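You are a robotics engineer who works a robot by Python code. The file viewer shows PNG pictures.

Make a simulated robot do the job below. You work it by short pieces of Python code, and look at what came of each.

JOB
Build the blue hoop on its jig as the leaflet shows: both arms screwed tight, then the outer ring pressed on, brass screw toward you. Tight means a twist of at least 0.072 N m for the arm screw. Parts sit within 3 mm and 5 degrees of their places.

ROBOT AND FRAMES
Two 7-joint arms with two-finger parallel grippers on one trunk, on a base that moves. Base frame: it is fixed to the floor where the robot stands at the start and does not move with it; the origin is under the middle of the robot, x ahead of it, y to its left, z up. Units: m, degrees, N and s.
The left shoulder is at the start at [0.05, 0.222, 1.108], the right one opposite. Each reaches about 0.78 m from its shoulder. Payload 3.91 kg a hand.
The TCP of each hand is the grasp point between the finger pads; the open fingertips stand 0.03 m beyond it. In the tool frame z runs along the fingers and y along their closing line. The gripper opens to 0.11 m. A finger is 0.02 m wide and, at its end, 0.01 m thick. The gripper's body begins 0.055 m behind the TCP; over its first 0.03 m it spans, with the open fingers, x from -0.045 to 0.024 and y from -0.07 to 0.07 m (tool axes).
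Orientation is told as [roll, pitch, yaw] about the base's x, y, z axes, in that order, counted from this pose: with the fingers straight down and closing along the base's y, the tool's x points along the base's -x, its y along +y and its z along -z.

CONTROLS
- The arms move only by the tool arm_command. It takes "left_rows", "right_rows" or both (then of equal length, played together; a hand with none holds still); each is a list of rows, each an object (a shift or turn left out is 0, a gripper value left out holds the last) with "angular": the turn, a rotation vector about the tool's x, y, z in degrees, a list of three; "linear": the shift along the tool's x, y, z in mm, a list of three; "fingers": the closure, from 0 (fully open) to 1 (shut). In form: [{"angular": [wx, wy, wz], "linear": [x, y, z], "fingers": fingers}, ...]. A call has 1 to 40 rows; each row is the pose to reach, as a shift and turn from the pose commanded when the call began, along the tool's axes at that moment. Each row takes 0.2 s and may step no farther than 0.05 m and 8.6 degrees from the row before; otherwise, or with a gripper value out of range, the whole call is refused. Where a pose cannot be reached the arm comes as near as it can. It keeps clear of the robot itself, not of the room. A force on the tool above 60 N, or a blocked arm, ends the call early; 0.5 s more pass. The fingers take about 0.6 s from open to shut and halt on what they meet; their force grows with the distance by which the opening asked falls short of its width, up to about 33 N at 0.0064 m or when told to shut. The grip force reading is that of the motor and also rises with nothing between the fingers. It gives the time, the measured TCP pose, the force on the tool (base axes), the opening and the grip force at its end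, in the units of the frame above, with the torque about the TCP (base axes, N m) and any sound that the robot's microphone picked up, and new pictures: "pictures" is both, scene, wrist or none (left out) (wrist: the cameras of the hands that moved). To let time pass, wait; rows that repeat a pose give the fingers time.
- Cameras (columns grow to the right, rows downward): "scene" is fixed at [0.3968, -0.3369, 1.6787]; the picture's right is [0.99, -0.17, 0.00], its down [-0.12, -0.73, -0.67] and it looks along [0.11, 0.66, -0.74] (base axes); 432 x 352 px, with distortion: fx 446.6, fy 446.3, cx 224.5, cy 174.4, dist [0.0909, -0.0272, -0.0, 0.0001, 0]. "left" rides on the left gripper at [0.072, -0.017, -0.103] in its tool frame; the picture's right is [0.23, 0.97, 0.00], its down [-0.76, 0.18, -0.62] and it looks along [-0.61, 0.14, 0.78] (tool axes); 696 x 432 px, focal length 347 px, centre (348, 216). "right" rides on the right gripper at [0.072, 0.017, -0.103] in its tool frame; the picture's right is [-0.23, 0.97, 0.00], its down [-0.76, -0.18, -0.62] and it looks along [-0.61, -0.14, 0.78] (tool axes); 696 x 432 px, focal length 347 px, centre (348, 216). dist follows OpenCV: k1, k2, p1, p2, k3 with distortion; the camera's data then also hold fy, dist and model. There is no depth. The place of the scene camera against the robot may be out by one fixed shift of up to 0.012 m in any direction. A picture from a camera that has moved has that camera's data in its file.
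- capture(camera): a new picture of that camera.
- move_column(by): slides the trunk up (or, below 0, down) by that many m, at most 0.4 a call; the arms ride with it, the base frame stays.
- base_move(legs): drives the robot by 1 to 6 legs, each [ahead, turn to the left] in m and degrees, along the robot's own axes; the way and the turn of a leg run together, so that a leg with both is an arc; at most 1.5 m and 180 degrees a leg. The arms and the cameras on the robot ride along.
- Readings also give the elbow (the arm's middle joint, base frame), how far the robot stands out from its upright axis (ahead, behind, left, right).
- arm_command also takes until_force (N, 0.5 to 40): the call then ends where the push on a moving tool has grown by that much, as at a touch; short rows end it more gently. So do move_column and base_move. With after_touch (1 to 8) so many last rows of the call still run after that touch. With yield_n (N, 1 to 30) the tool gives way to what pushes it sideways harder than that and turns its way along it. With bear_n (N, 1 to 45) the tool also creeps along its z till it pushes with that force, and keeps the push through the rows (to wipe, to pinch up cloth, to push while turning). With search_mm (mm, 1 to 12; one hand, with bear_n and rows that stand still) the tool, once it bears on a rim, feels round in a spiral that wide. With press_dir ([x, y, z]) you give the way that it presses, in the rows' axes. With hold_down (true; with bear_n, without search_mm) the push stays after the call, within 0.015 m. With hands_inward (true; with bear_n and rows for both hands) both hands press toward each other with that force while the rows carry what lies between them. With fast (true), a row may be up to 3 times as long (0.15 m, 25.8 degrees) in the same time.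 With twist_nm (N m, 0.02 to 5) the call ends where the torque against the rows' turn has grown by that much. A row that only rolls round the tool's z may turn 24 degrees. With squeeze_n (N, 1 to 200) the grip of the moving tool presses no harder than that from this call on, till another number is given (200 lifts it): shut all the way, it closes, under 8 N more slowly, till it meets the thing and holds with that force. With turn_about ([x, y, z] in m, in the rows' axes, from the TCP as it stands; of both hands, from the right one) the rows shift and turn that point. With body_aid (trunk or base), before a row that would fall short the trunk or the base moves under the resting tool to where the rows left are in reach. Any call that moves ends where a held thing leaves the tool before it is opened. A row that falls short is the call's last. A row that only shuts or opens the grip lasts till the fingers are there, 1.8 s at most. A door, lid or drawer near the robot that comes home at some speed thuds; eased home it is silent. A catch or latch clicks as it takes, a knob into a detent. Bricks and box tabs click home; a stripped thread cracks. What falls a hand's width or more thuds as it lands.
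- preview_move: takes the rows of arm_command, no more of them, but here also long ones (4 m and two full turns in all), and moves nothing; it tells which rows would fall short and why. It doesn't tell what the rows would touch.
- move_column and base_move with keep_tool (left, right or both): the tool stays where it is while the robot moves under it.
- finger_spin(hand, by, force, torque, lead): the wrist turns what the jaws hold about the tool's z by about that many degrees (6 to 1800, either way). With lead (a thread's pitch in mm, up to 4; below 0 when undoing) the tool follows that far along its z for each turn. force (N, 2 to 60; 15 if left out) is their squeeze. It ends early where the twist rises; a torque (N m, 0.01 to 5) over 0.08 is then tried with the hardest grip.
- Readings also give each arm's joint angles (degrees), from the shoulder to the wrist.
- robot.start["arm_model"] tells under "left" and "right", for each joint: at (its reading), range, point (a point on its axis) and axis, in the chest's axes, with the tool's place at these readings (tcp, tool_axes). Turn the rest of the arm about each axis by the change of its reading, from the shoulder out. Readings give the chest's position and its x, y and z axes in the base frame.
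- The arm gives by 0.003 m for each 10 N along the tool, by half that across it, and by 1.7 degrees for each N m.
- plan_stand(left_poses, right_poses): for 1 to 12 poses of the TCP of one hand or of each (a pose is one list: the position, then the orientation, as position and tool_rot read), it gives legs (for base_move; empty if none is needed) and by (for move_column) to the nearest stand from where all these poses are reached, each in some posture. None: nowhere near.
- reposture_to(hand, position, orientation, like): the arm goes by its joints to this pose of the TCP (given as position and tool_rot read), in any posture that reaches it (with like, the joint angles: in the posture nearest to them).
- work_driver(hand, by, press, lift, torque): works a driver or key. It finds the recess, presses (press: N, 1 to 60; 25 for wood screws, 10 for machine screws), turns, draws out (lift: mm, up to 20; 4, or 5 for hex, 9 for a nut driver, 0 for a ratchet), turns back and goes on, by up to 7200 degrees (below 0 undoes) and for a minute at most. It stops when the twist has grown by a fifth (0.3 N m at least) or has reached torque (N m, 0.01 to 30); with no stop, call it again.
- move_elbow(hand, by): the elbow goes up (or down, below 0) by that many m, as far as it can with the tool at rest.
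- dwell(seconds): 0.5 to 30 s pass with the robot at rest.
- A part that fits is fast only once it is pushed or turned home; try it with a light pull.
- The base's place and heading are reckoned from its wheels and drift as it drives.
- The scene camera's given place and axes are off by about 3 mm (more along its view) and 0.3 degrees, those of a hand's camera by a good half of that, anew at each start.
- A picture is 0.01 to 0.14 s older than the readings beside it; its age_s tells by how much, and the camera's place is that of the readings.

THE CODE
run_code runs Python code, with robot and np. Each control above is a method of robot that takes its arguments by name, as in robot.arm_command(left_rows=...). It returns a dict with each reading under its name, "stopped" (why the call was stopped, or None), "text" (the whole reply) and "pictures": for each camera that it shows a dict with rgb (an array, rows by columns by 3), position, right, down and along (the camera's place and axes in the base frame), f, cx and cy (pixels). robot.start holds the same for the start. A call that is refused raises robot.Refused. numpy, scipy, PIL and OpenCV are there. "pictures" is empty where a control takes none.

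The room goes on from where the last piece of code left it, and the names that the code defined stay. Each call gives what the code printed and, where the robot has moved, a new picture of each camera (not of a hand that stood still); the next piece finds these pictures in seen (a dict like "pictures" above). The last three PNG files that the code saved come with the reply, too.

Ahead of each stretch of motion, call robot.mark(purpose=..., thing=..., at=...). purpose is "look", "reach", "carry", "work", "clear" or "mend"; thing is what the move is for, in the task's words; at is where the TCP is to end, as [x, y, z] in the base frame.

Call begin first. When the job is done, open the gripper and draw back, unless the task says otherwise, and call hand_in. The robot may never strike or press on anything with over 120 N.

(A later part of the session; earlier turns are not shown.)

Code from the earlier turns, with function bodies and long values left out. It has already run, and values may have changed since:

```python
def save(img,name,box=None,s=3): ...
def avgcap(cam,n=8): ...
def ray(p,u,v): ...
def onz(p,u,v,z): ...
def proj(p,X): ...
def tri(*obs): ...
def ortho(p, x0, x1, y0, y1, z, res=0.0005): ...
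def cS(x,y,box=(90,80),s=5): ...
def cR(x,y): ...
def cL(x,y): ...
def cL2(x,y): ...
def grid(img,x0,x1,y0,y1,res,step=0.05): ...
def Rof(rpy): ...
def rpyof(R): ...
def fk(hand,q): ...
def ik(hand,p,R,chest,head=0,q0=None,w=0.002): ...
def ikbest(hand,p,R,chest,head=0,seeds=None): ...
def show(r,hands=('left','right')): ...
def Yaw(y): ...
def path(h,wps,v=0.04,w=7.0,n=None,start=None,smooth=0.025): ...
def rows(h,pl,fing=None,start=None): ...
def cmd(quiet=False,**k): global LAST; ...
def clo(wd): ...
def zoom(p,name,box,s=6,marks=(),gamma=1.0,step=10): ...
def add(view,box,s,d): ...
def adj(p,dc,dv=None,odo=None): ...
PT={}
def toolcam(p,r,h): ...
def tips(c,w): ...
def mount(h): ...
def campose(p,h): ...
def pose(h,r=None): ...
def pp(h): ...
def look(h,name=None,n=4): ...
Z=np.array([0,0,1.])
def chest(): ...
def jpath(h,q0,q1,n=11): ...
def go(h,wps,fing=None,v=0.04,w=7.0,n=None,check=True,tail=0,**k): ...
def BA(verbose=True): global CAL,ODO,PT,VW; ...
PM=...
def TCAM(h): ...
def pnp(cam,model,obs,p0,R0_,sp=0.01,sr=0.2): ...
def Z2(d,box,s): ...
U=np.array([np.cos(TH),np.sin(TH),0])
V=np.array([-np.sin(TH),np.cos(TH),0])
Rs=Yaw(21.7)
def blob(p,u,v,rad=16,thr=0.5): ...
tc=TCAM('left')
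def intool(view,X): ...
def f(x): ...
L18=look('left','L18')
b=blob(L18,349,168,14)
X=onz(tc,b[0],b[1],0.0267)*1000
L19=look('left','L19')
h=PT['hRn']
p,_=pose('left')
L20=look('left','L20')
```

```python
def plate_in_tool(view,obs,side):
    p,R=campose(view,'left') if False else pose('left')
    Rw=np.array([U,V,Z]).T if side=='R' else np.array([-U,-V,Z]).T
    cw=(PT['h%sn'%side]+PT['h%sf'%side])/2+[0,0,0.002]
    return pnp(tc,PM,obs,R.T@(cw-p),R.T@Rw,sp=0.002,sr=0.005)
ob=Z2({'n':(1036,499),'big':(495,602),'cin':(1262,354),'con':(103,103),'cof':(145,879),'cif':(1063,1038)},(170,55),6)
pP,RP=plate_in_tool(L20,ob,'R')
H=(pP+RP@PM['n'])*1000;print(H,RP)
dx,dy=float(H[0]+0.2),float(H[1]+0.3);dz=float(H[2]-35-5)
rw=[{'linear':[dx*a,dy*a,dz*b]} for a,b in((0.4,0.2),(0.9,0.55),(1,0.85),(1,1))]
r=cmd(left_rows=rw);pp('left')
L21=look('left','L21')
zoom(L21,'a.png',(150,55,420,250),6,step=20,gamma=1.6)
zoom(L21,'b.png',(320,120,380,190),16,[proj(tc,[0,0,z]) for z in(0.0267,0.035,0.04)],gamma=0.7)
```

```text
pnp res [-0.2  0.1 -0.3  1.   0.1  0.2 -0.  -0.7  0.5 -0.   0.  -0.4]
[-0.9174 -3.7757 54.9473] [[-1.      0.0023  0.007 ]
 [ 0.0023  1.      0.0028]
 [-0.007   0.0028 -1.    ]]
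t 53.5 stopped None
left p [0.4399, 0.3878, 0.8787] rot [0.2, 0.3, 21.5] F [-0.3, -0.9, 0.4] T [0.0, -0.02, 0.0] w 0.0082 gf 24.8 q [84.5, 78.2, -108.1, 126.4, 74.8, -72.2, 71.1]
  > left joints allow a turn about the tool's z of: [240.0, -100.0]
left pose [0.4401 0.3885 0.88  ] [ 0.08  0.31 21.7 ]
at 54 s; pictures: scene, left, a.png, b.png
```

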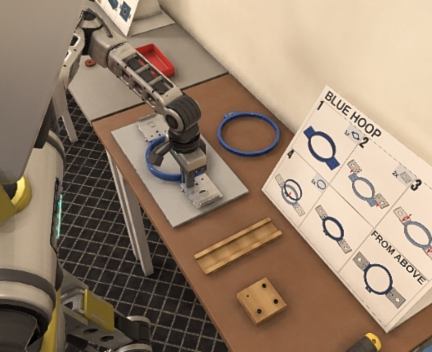

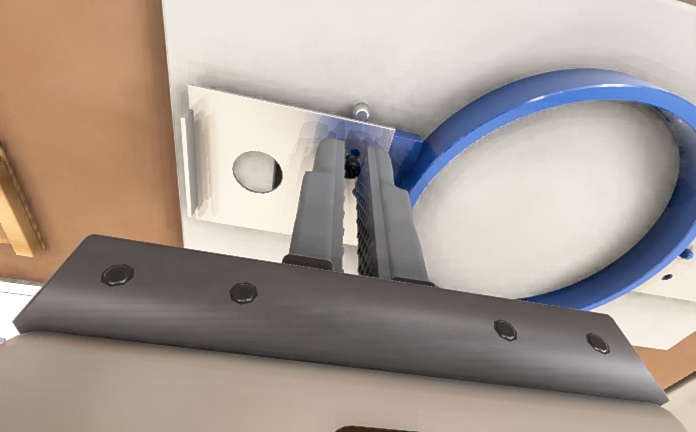

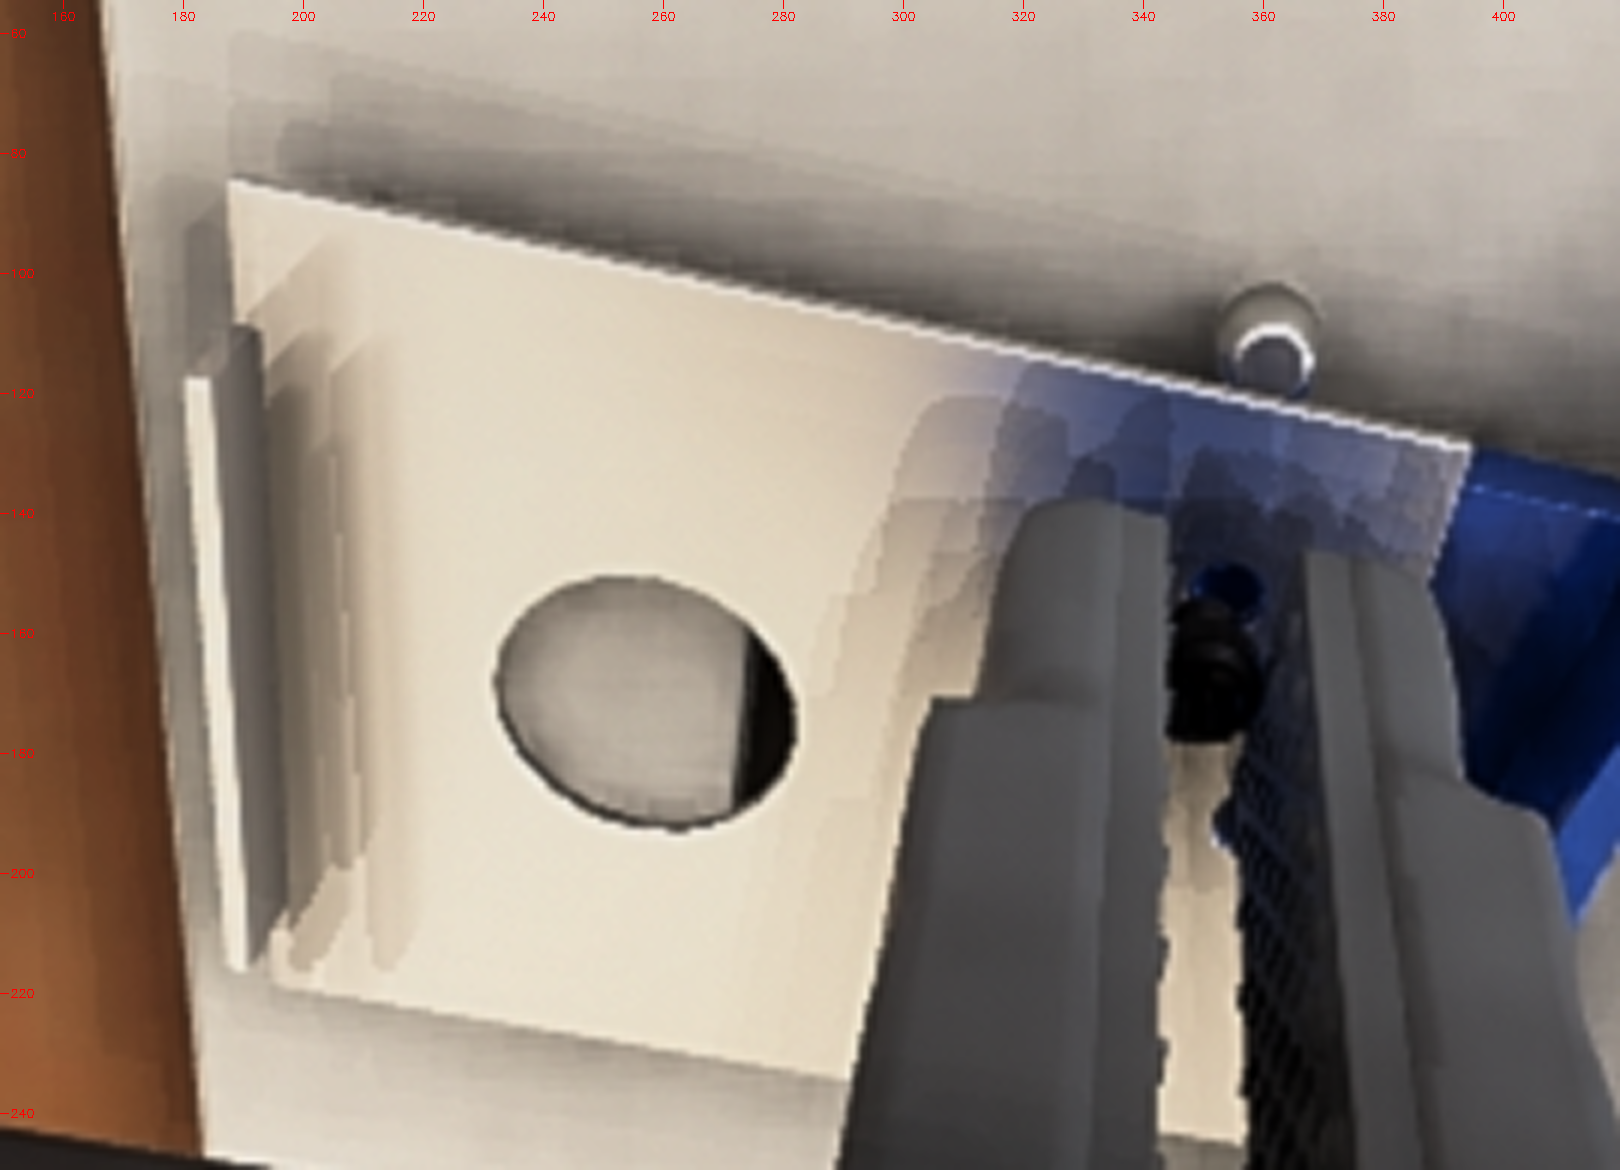

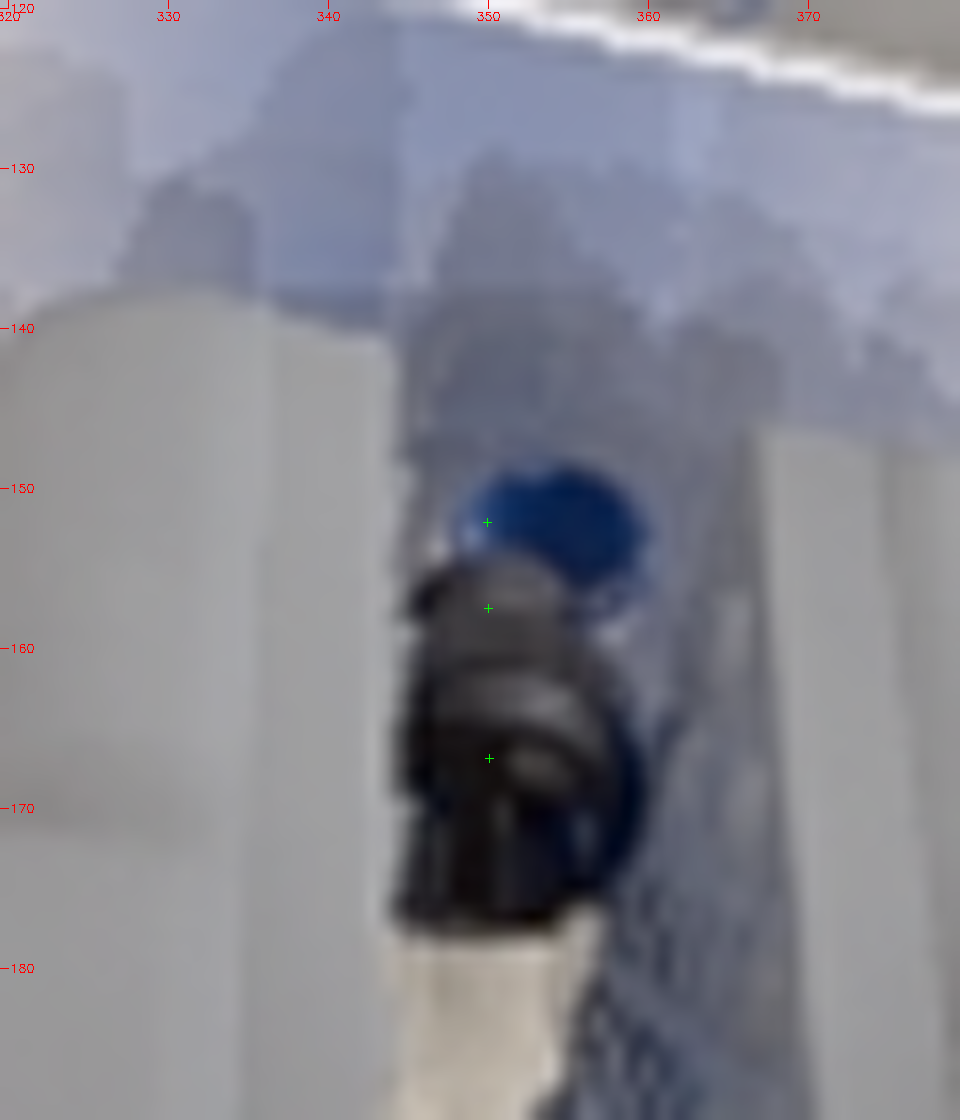

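```python
ob=Z2({'big':(646,703),'cin':(1473,445),'con':(228,183),'cof':(272,984)},(150,55),6);ob['n']=(353.9,153.6)
pP,RP=plate_in_tool(L21,ob,'R')
H=(pP+RP@PM['n'])*1000;print(H)
dx,dy=float(H[0]+0.2),float(H[1]+0.2);dz=float(H[2]-35-2)
rw=[{'linear':[dx*a,dy*a,dz*b]} for a,b in((0.6,0.5),(1,1))]
r=cmd(left_rows=rw);pp('left')
L22=look('left','L22')
zoom(L22,'a.png',(150,55,420,250),6,step=20,gamma=1.6)
zoom(L22,'b.png',(320,120,380,190),16,[proj(tc,[0,0,z]) for z in(0.0267,0.035,0.04)],gamma=0.7)
```

```text
pnp res [-0.2  0.7 -0.1  0.   0.1 -1.   0.5  0.1 -0.2  0.1]
[-0.4546  1.8769 40.1452]
t 54.2 stopped None
left p [0.4405, 0.3899, 0.8777] rot [0.2, 0.2, 21.5] F [-0.7, -1.0, -0.1] T [-0.04, 0.03, -0.03] w 0.0082 gf 24.8 q [84.1, 78.3, -108.2, 126.0, 74.6, -71.7, 70.7]
  > left joints allow a turn about the tool's z of: [240.0, -100.0]
left pose [0.4417 0.39   0.8785] [ 0.06  0.2  21.62]
at 54 s; pictures: scene, a.png, b.png
```

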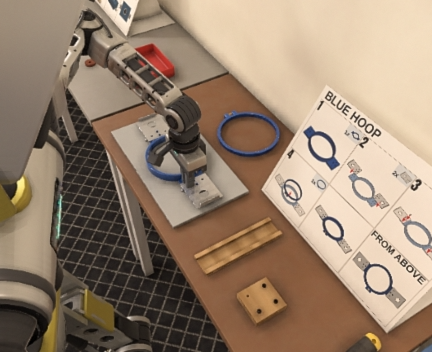

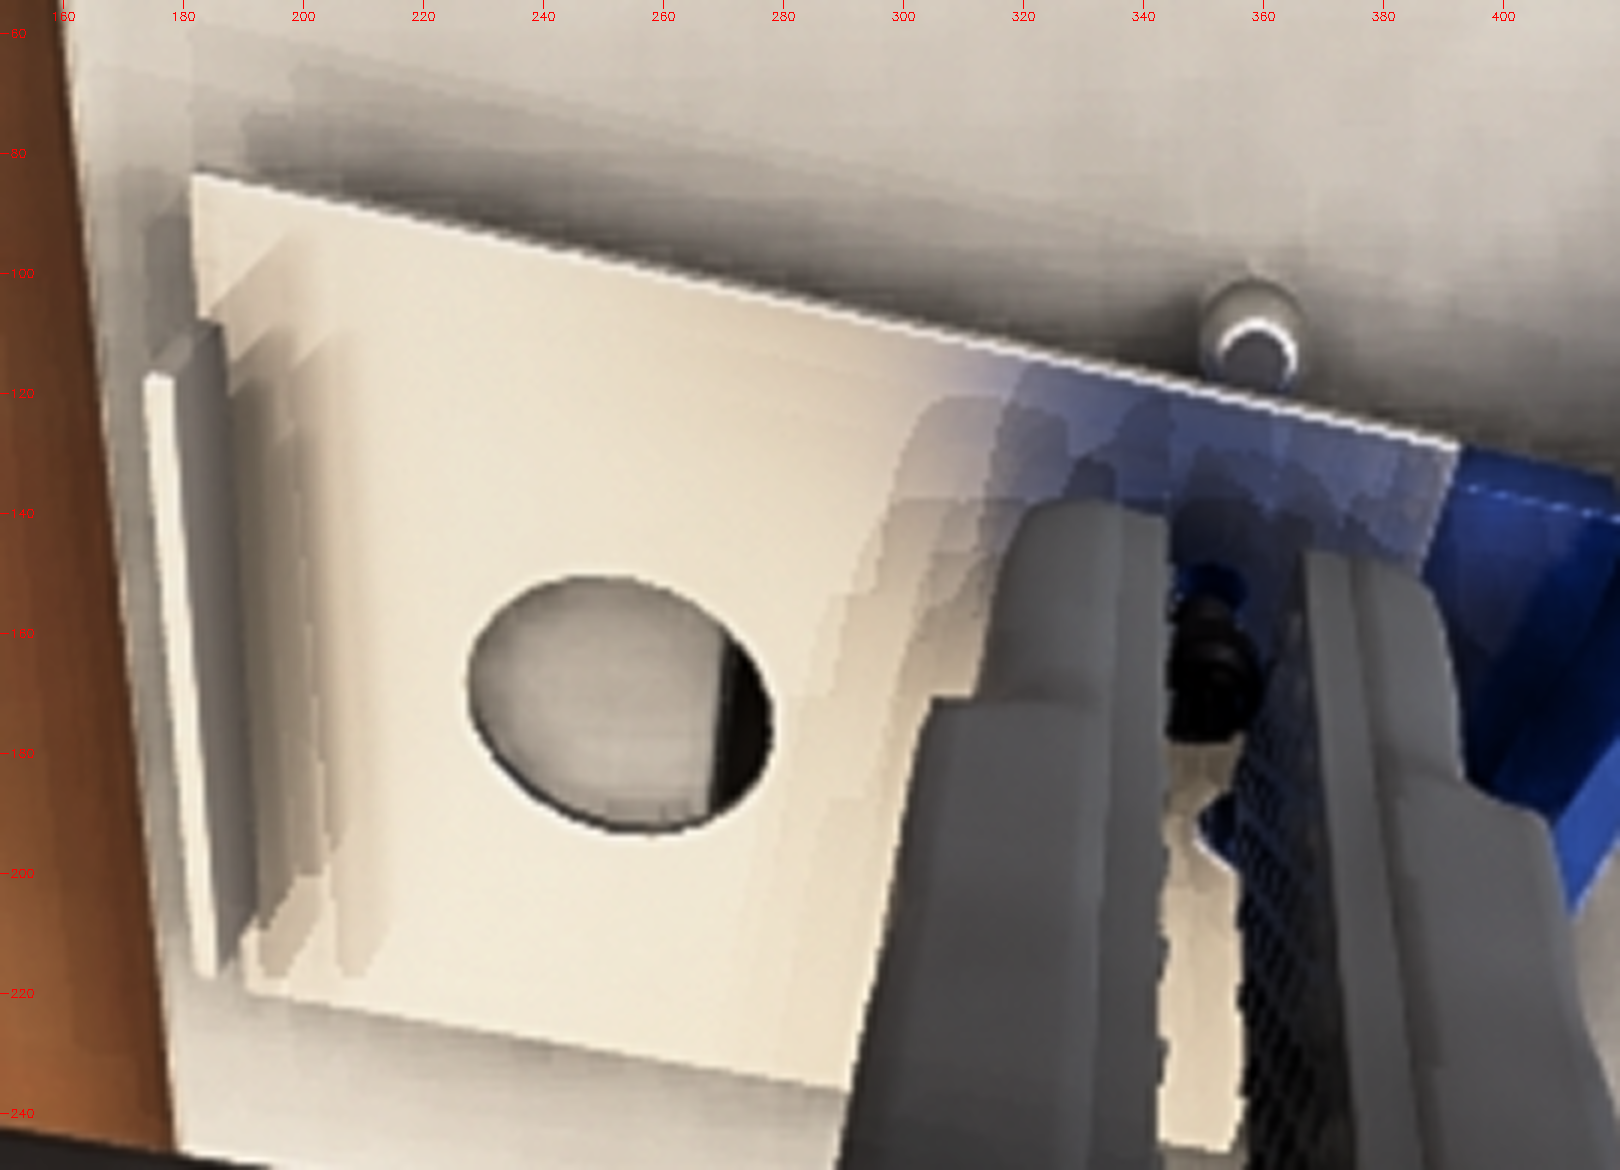

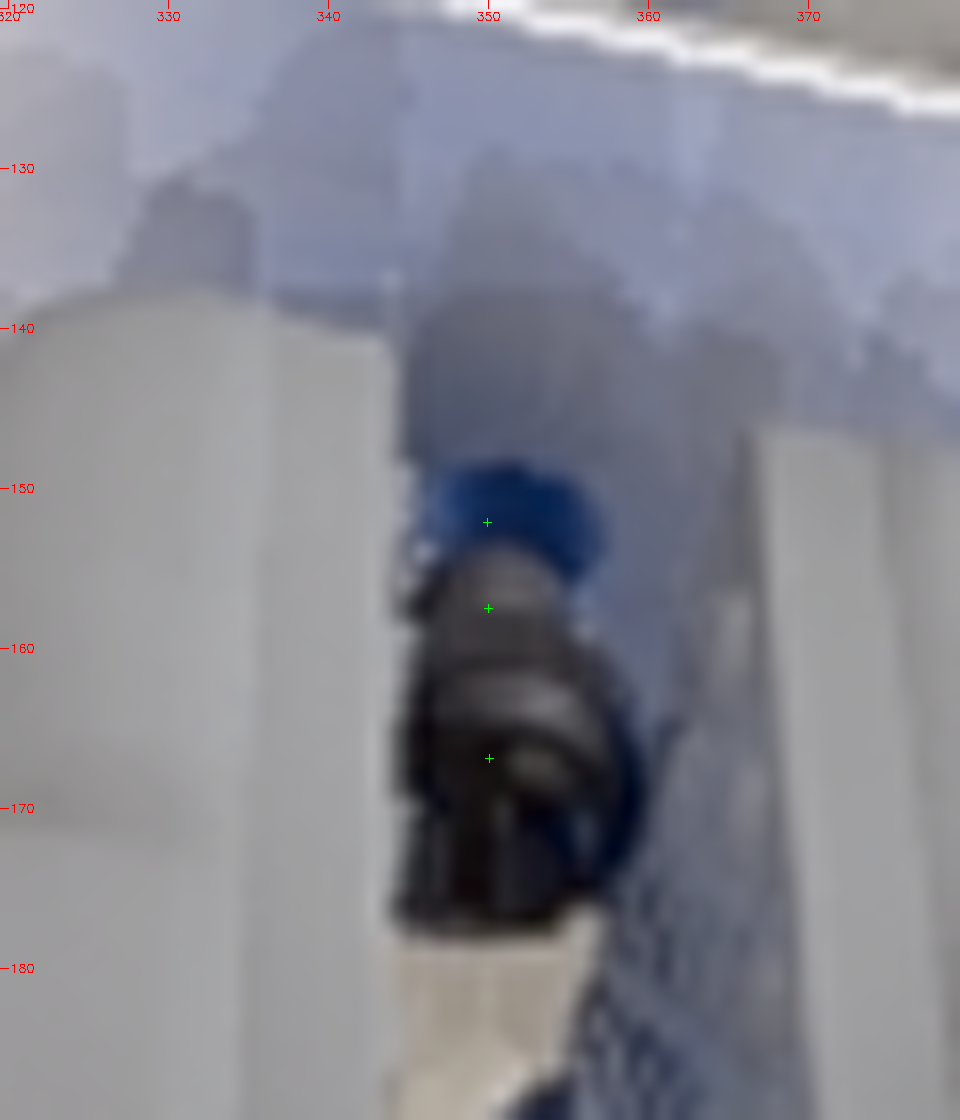

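```python
ob=Z2({'big':(620,705),'cin':(1460,446),'con':(191,177),'cof':(243,989)},(150,55),6);ob['n']=(351.1,153.7)
pP,RP=plate_in_tool(L22,ob,'R')
H=(pP+RP@PM['n'])*1000;print(H)
dx,dy=float(H[0]+0.2),float(H[1]+0.2)
rw=[{'linear':[dx,dy,z]} for z in(1,2,3,4,5,5.7,6.4,7.1,7.8)]
r=cmd(left_rows=rw,until_force=2.5);pp('left')
L23=look('left','L23')
zoom(L23,'a.png',(150,55,420,250),6,step=20,gamma=1.6)
zoom(L23,'b.png',(320,120,380,190),16,[proj(tc,[0,0,z]) for z in(0.0267,0.035,0.04)],gamma=0.7)
```

```text
pnp res [-0.1  0.8 -0.1 -0.1  0.  -1.1  0.7  0.1 -0.2  0.3]
[ 0.3377  0.3316 37.7969]
t 56.3 stopped stopped in row 8 (left hand): the force on the tool changed by as much as was asked; the commanded pose now lies on the row's line, as far along as the tool got
left p [0.4388, 0.3913, 0.8708] rot [0.2, 0.3, 21.5] F [0.3, 0.1, 0.0] T [0.02, 0.0, -0.01] w 0.0082 gf 24.7 q [83.1, 78.2, -108.7, 125.6, 73.6, -70.6, 70.8]
  > left joints allow a turn about the tool's z of: [240.0, -100.0]
  > stopped in row 8 (left hand): the force on the tool changed by as much as was asked; the commanded pose now lies on the row's line, as far along as the tool got
left pose [0.4389 0.3911 0.8708] [ 0.14  0.28 21.58]
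at 56 s; pictures: scene, left, a.png, b.png
```

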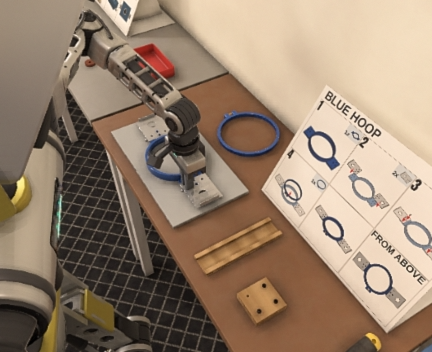

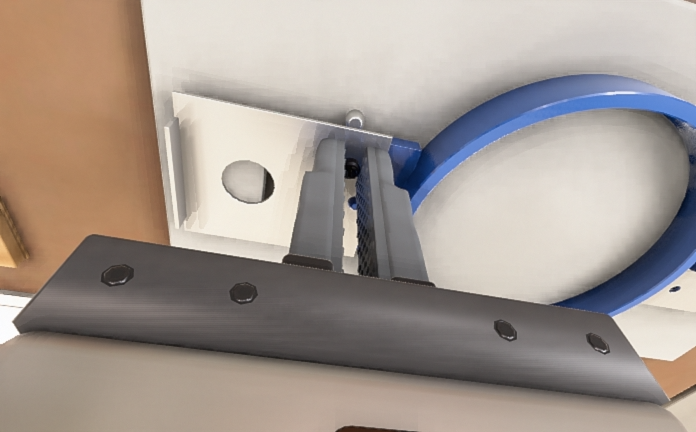

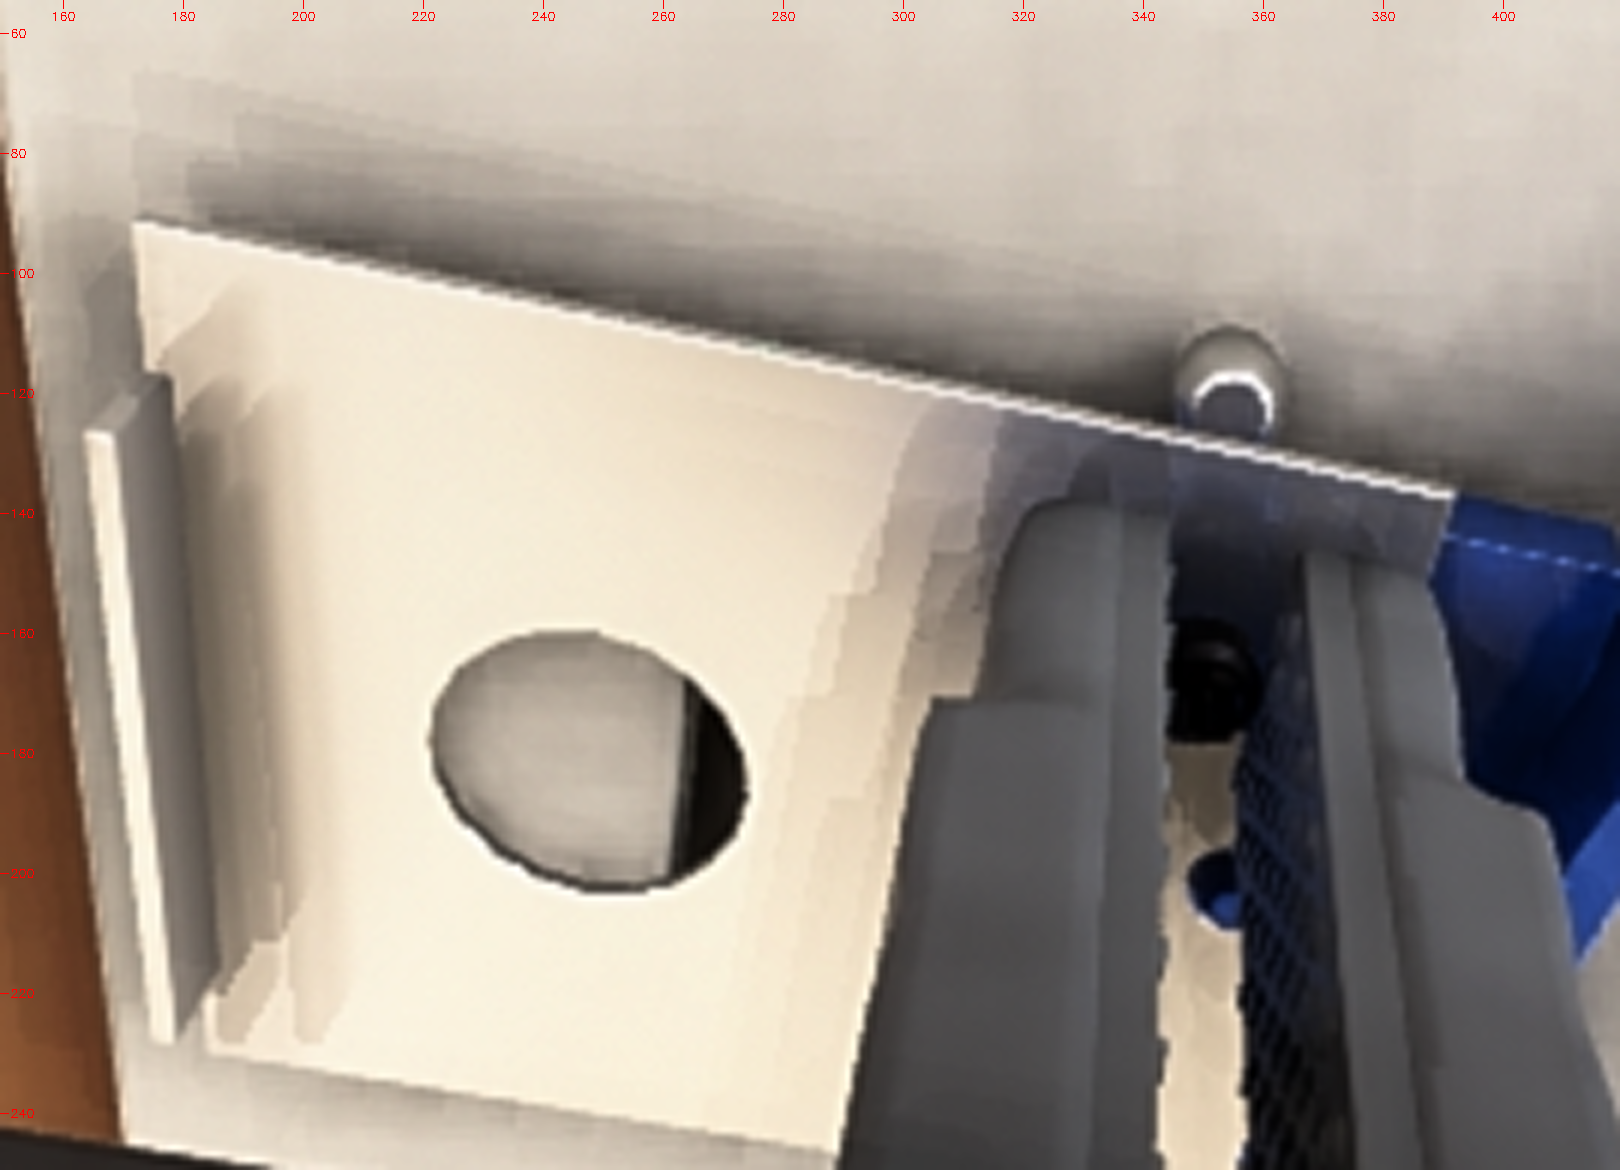

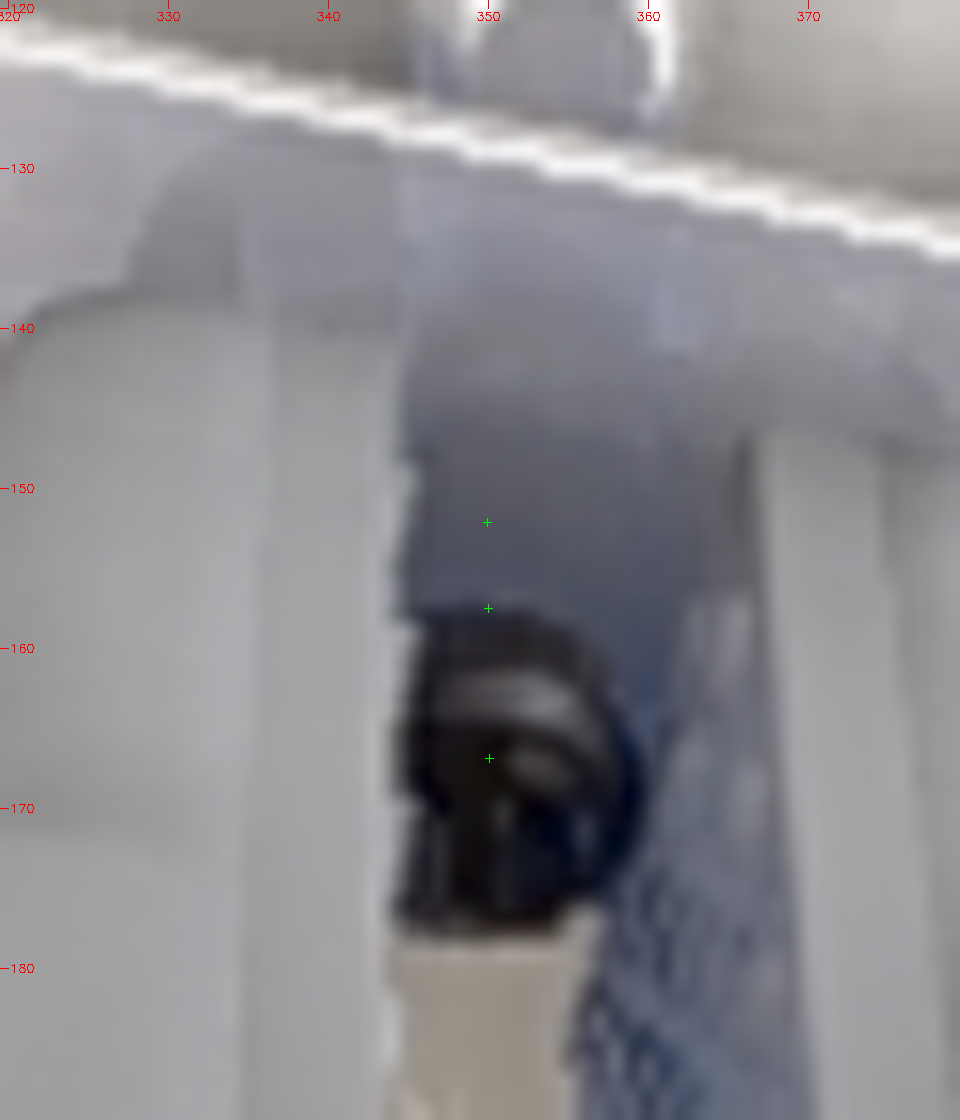

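```python
ob=Z2({'big':(589,762),'cin':(1457,494),'con':(134,223),'cof':(207,1051)},(150,55),6)
pP,RP=plate_in_tool(L23,ob,'R')
H=(pP+RP@PM['n'])*1000;print(H)
for k,uv_ in (('pin',(353.5,205.5)),): print(onz(tc,*uv_,H[2]/1000-0.003)*1000)
print(r['text'])
```

```text
pnp res [-0.1  0.8 -0.2  0.1  0.1 -0.8  0.3  0.1]
[-0.2675 -0.4829 30.4529]
[-20.4912   6.4346  27.4529]
t: 56.3
left_position: [0.4388, 0.3913, 0.8708]
left_tool_rot: [0.2, 0.3, 21.5]
left_force: [0.3, 0.1, 0.0]
left_wrist_torque: [0.02, 0.0, -0.01]
left_width: 0.0082
left_gripper_force: 24.7
left_joint angles: [83.1, 78.2, -108.7, 125.6, 73.6, -70.6, 70.8]
left_elbow: [0.2525, 0.582, 1.1647]
right_position: [0.499, -0.2401, 1.169]
right_tool_rot: [-0.1, -32.8, 35.3]
right_force: [0.0, 1.0, 0.5]
right_wrist_torque: [-0.02, 0.0, 0.01]
right_width: 0.1098
right_gripper_force: 0.1
right_joint angles: [37.4, 78.6, 3.0, 123.9, -78.0, 96.2, -172.7]
right_elbow: [0.2441, -0.4377, 1.1448]
left joints allow a turn about the tool's z of: [240.0, -100.0]
trunk travel left (down, up): [-0.42, 0.063]
robot x, y, heading: [0.1332, 0.0744, 1.4]
stands out: [0.416, 0.293, 0.575, 0.582]
chest position: [0.1328, 0.0703, 1.1773]
chest axes: [[0.9998, 0.0215, 0.0001], [-0.0215, 0.9998, 0.0], [-0.0001, 0.0, 1.0]]
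stopped in row 8 (left hand): the force on the tool changed by as much as was asked; the commanded pose now lies on the row's line, as far along as the tool got
at 56 s; pictures: none, as the robot has not moved
```

```python
robot.mark(purpose='work',thing='first screw',at=[0.4393,0.3908,0.8716])
r=cmd(left_rows=[{'fingers':clo(0.013)},{'fingers':clo(0.013),'linear':[-0.2,-0.3,-0.8]}]);pp('left')
L24=look('left','L24')
zoom(L24,'a.png',(150,55,420,250),6,step=20,gamma=1.6)
zoom(L24,'b.png',(320,120,380,190),16,[proj(tc,[0,0,z]) for z in(0.0267,0.035,0.04)],gamma=0.7)
```

```text
t 57.2 stopped None
left p [0.4392, 0.3915, 0.8718] rot [0.2, 0.2, 21.5] F [0.2, 0.2, -0.4] T [0.01, 0.02, -0.02] w 0.013 gf 0.0 q [83.2, 78.1, -108.5, 125.5, 73.8, -70.8, 70.8]
  > left joints allow a turn about the tool's z of: [240.0, -100.0]
left pose [0.4413 0.3914 0.8717] [ 0.09  0.23 21.56]
at 57 s; pictures: scene, left, a.png, b.png
```

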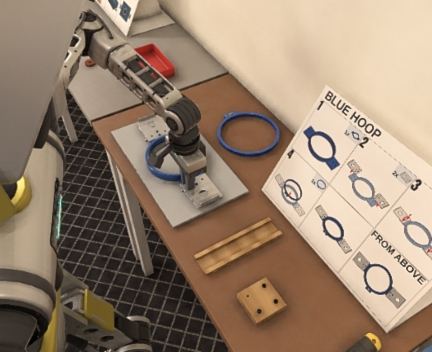

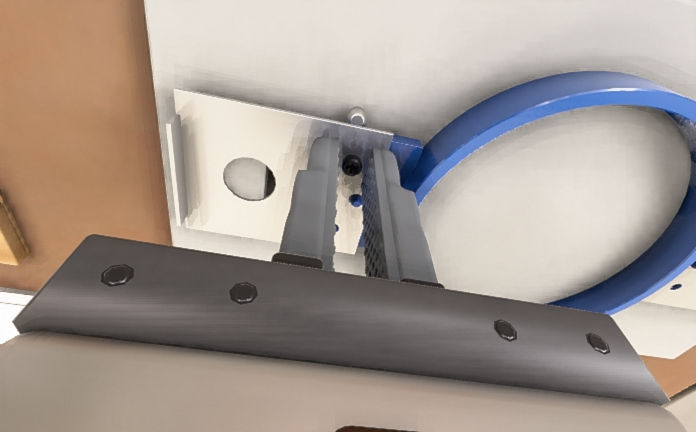

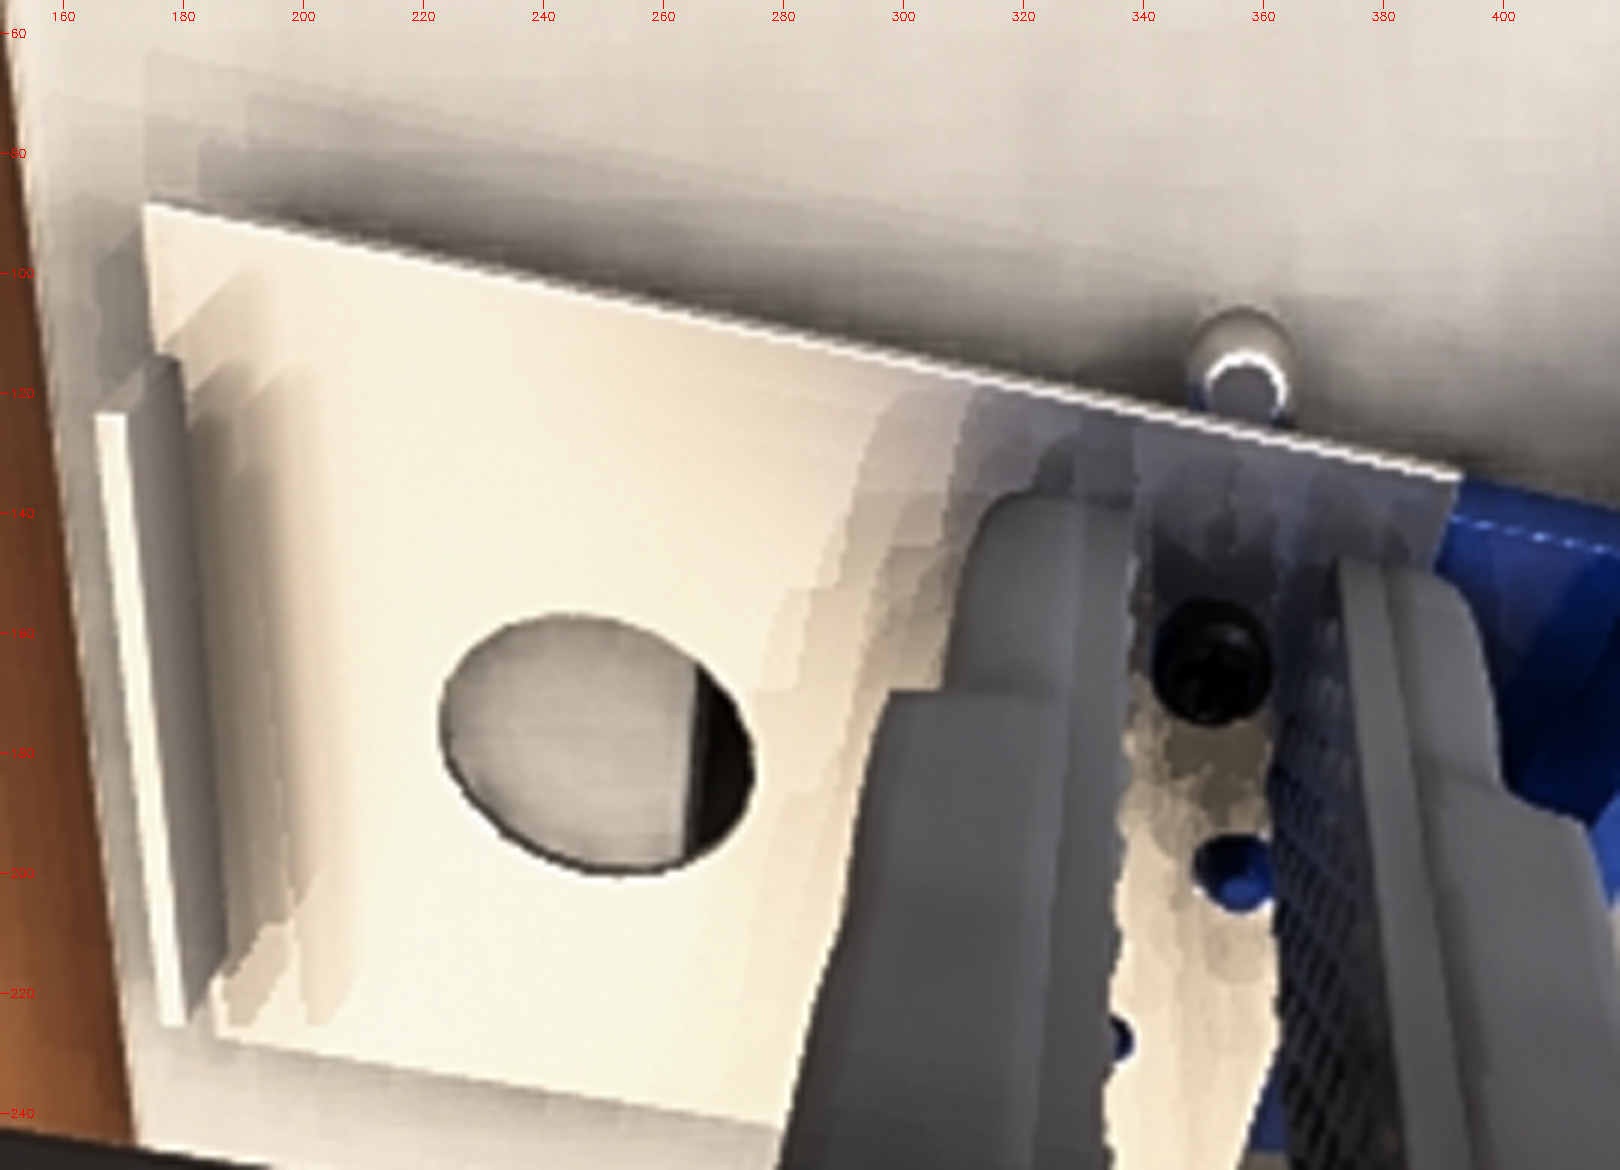

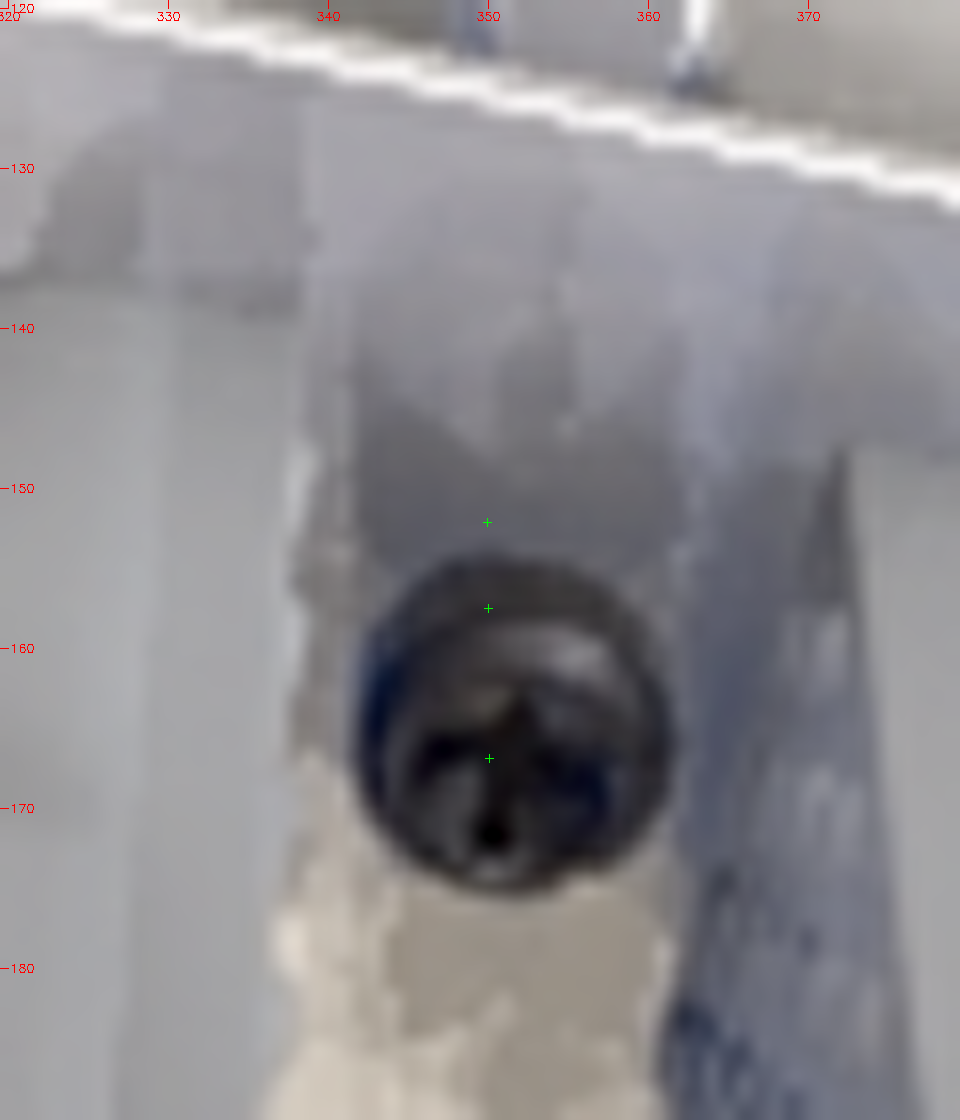

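```python
ob=Z2({'big':(597,745),'cin':(1463,476),'con':(144,206),'cof':(215,1036)},(150,55),6)
pP,RP=plate_in_tool(L24,ob,'R')
H=(pP+RP@PM['n'])*1000;print(H,onz(tc,351.6,164.7,(H[2]-3.75)/1000)*1000)
r=robot.finger_spin(hand='left',by=360,force=15,torque=0.05,lead=0.1);LAST=r;print(r['text']);pp('left')
L25=look('left','L25')
zoom(L25,'b.png',(320,120,380,190),16,[proj(tc,[0,0,z]) for z in(0.0267,0.035,0.04)],gamma=0.7)
```

```text
pnp res [-0.2  0.9 -0.2  0.1  0.1 -1.   0.4  0. ]
[ 0.6538 -0.1986 31.5145] [ 0.6213  0.5224 27.7645]
t: 73.8
left_position: [0.4383, 0.3911, 0.8696]
left_tool_rot: [-0.5, -0.3, -158.6]
left_force: [-0.4, -0.5, 0.0]
left_mean force: [-0.11, -0.17, 0.47]
left_wrist_torque: [-0.03, -0.01, 0.01]
left_width: 0.0153
left_gripper_force: 0.1
left_joint angles: [55.2, 78.2, -78.4, 125.5, 71.1, -76.5, -111.0]
left_elbow: [0.2376, 0.5823, 1.1378]
right_position: [0.499, -0.2401, 1.1691]
right_tool_rot: [-0.1, -32.8, 35.3]
right_force: [0.3, 0.5, 0.9]
right_mean force: [-0.02, -0.04, 0.18]
right_wrist_torque: [0.04, -0.01, -0.01]
right_width: 0.1098
right_gripper_force: 0.0
right_joint angles: [36.7, 77.8, 3.9, 124.0, -78.5, 96.9, -172.6]
right_elbow: [0.2451, -0.4392, 1.1415]
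trunk travel left (down, up): [-0.42, 0.063]
robot x, y, heading: [0.1332, 0.0744, 1.4]
stands out: [0.416, 0.293, 0.574, 0.582]
chest position: [0.1341, 0.0693, 1.1792]
chest axes: [[0.9998, 0.0215, 0.0], [-0.0215, 0.9998, 0.0], [0.0, 0.0, 1.0]]
fingers rolled: 360.0
strokes: 3
left pose [0.4385 0.3904 0.8717] [  -0.56   -0.46 -158.61]
at 74 s; pictures: scene, left, b.png
```

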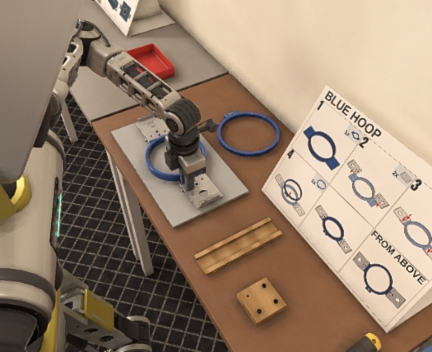

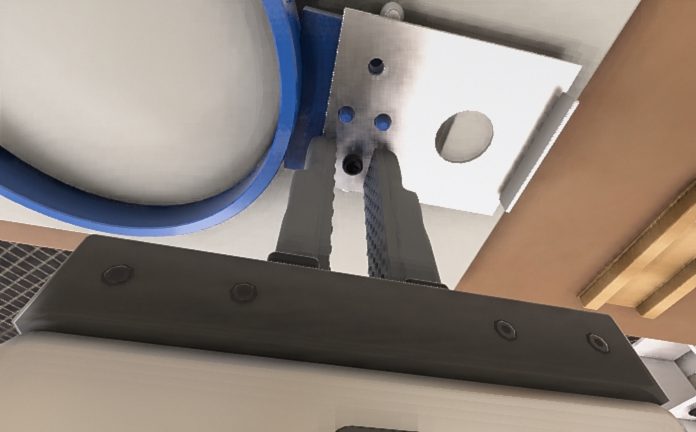

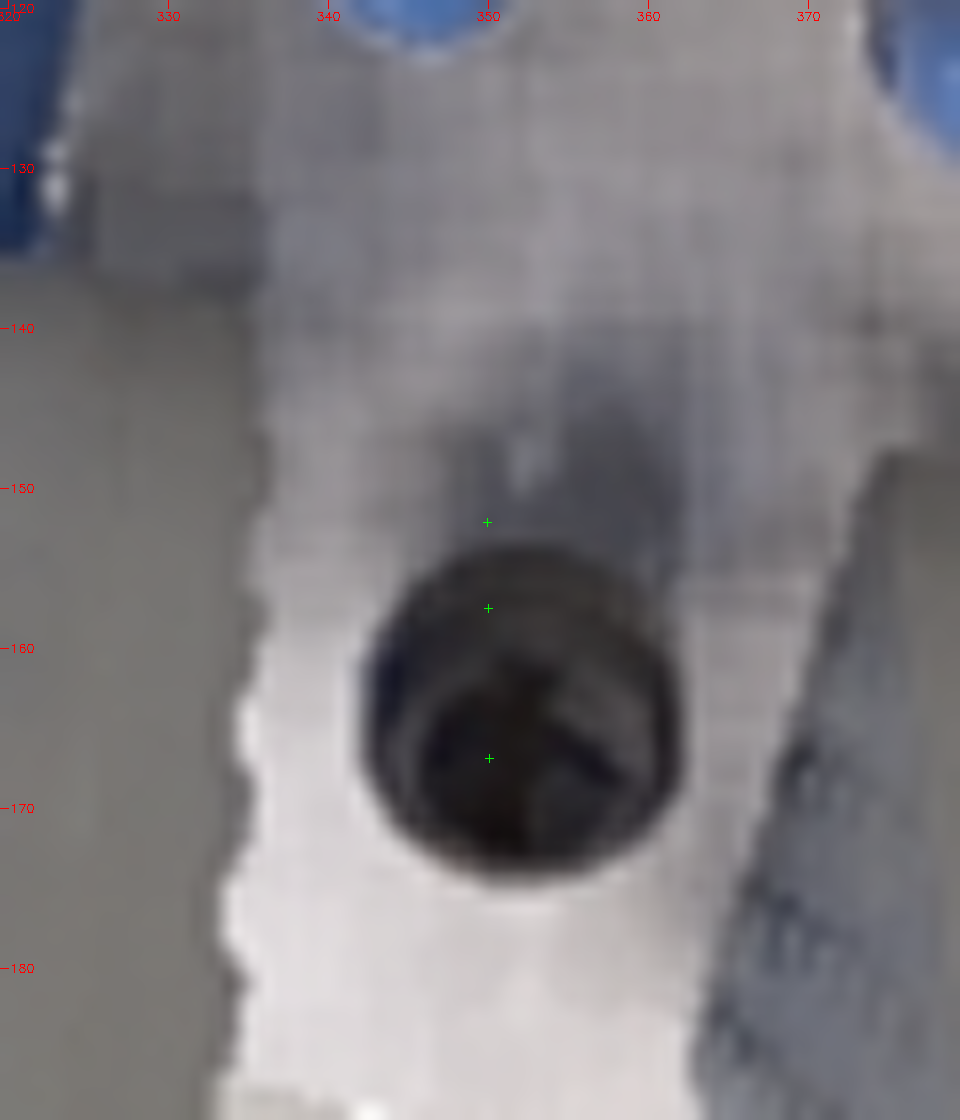

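```python
zoom(L25,'a.png',(290,0,600,230),5,step=20,gamma=1.0)
```

```text
at 74 s; pictures: a.png
```

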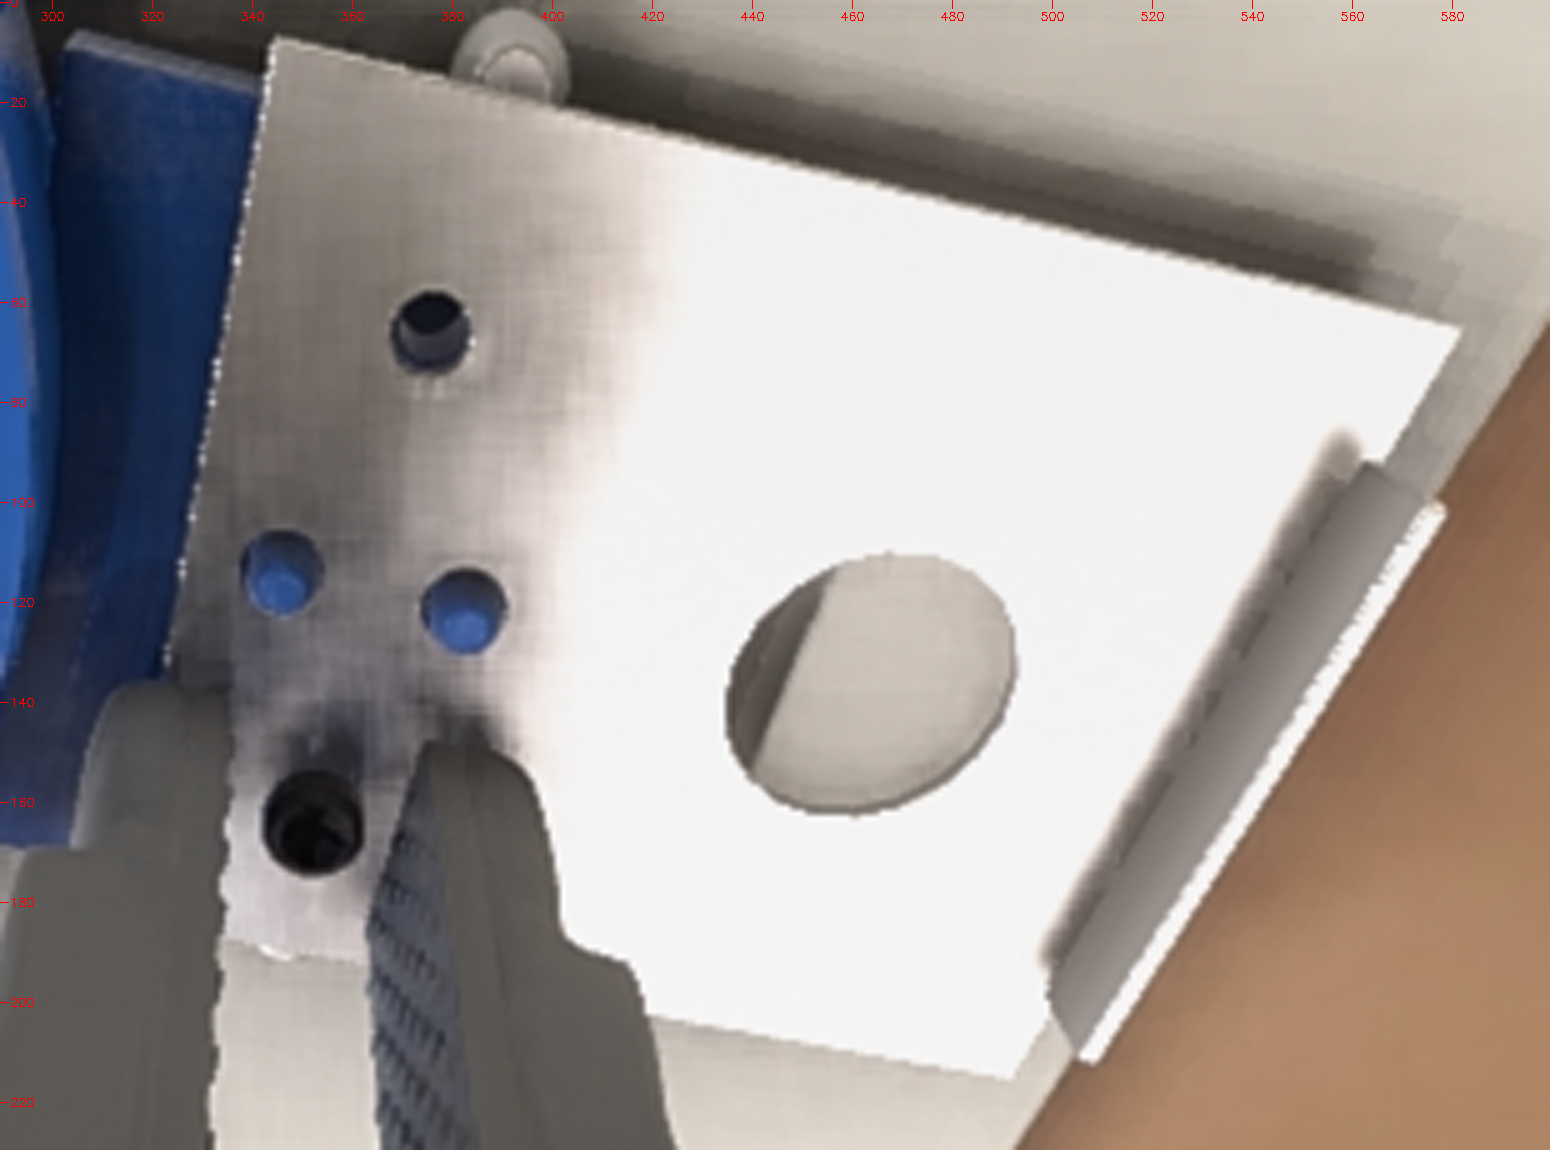

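```python
ob=Z2({'f':(432,333),'big':(871,684),'cif':(274,38),'cof':(1463,328),'con':(1010,1079)},(290,0),5)
pP,RP=plate_in_tool(L25,ob,'R')
H=(pP+RP@PM['n'])*1000;print(H)
def headh(pP,RP,key,uv_):
    c0=pP+RP@PM[key];n_=RP[:,2]
    hs=np.linspace(0,0.008,81);e=[np.linalg.norm(proj(tc,c0+n_*h_)-uv_) for h_ in hs];i=int(np.argmin(e))
    return round(hs[i]*1000,2),np.round(proj(tc,c0+n_*hs[i])-uv_,1)
print(headh(pP,RP,'n',np.array([352.1,164.1])))
```

```text
pnp res [ 0.  -0.1  0.   1.3  0.2 -0.1 -0.1 -0.4 -0.3 -0.1]
[ 1.6636  0.8602 30.5005]
(np.float64(3.8), array([ 0.7, -0. ]))
at 74 s; pictures: none, as the robot has not moved
```

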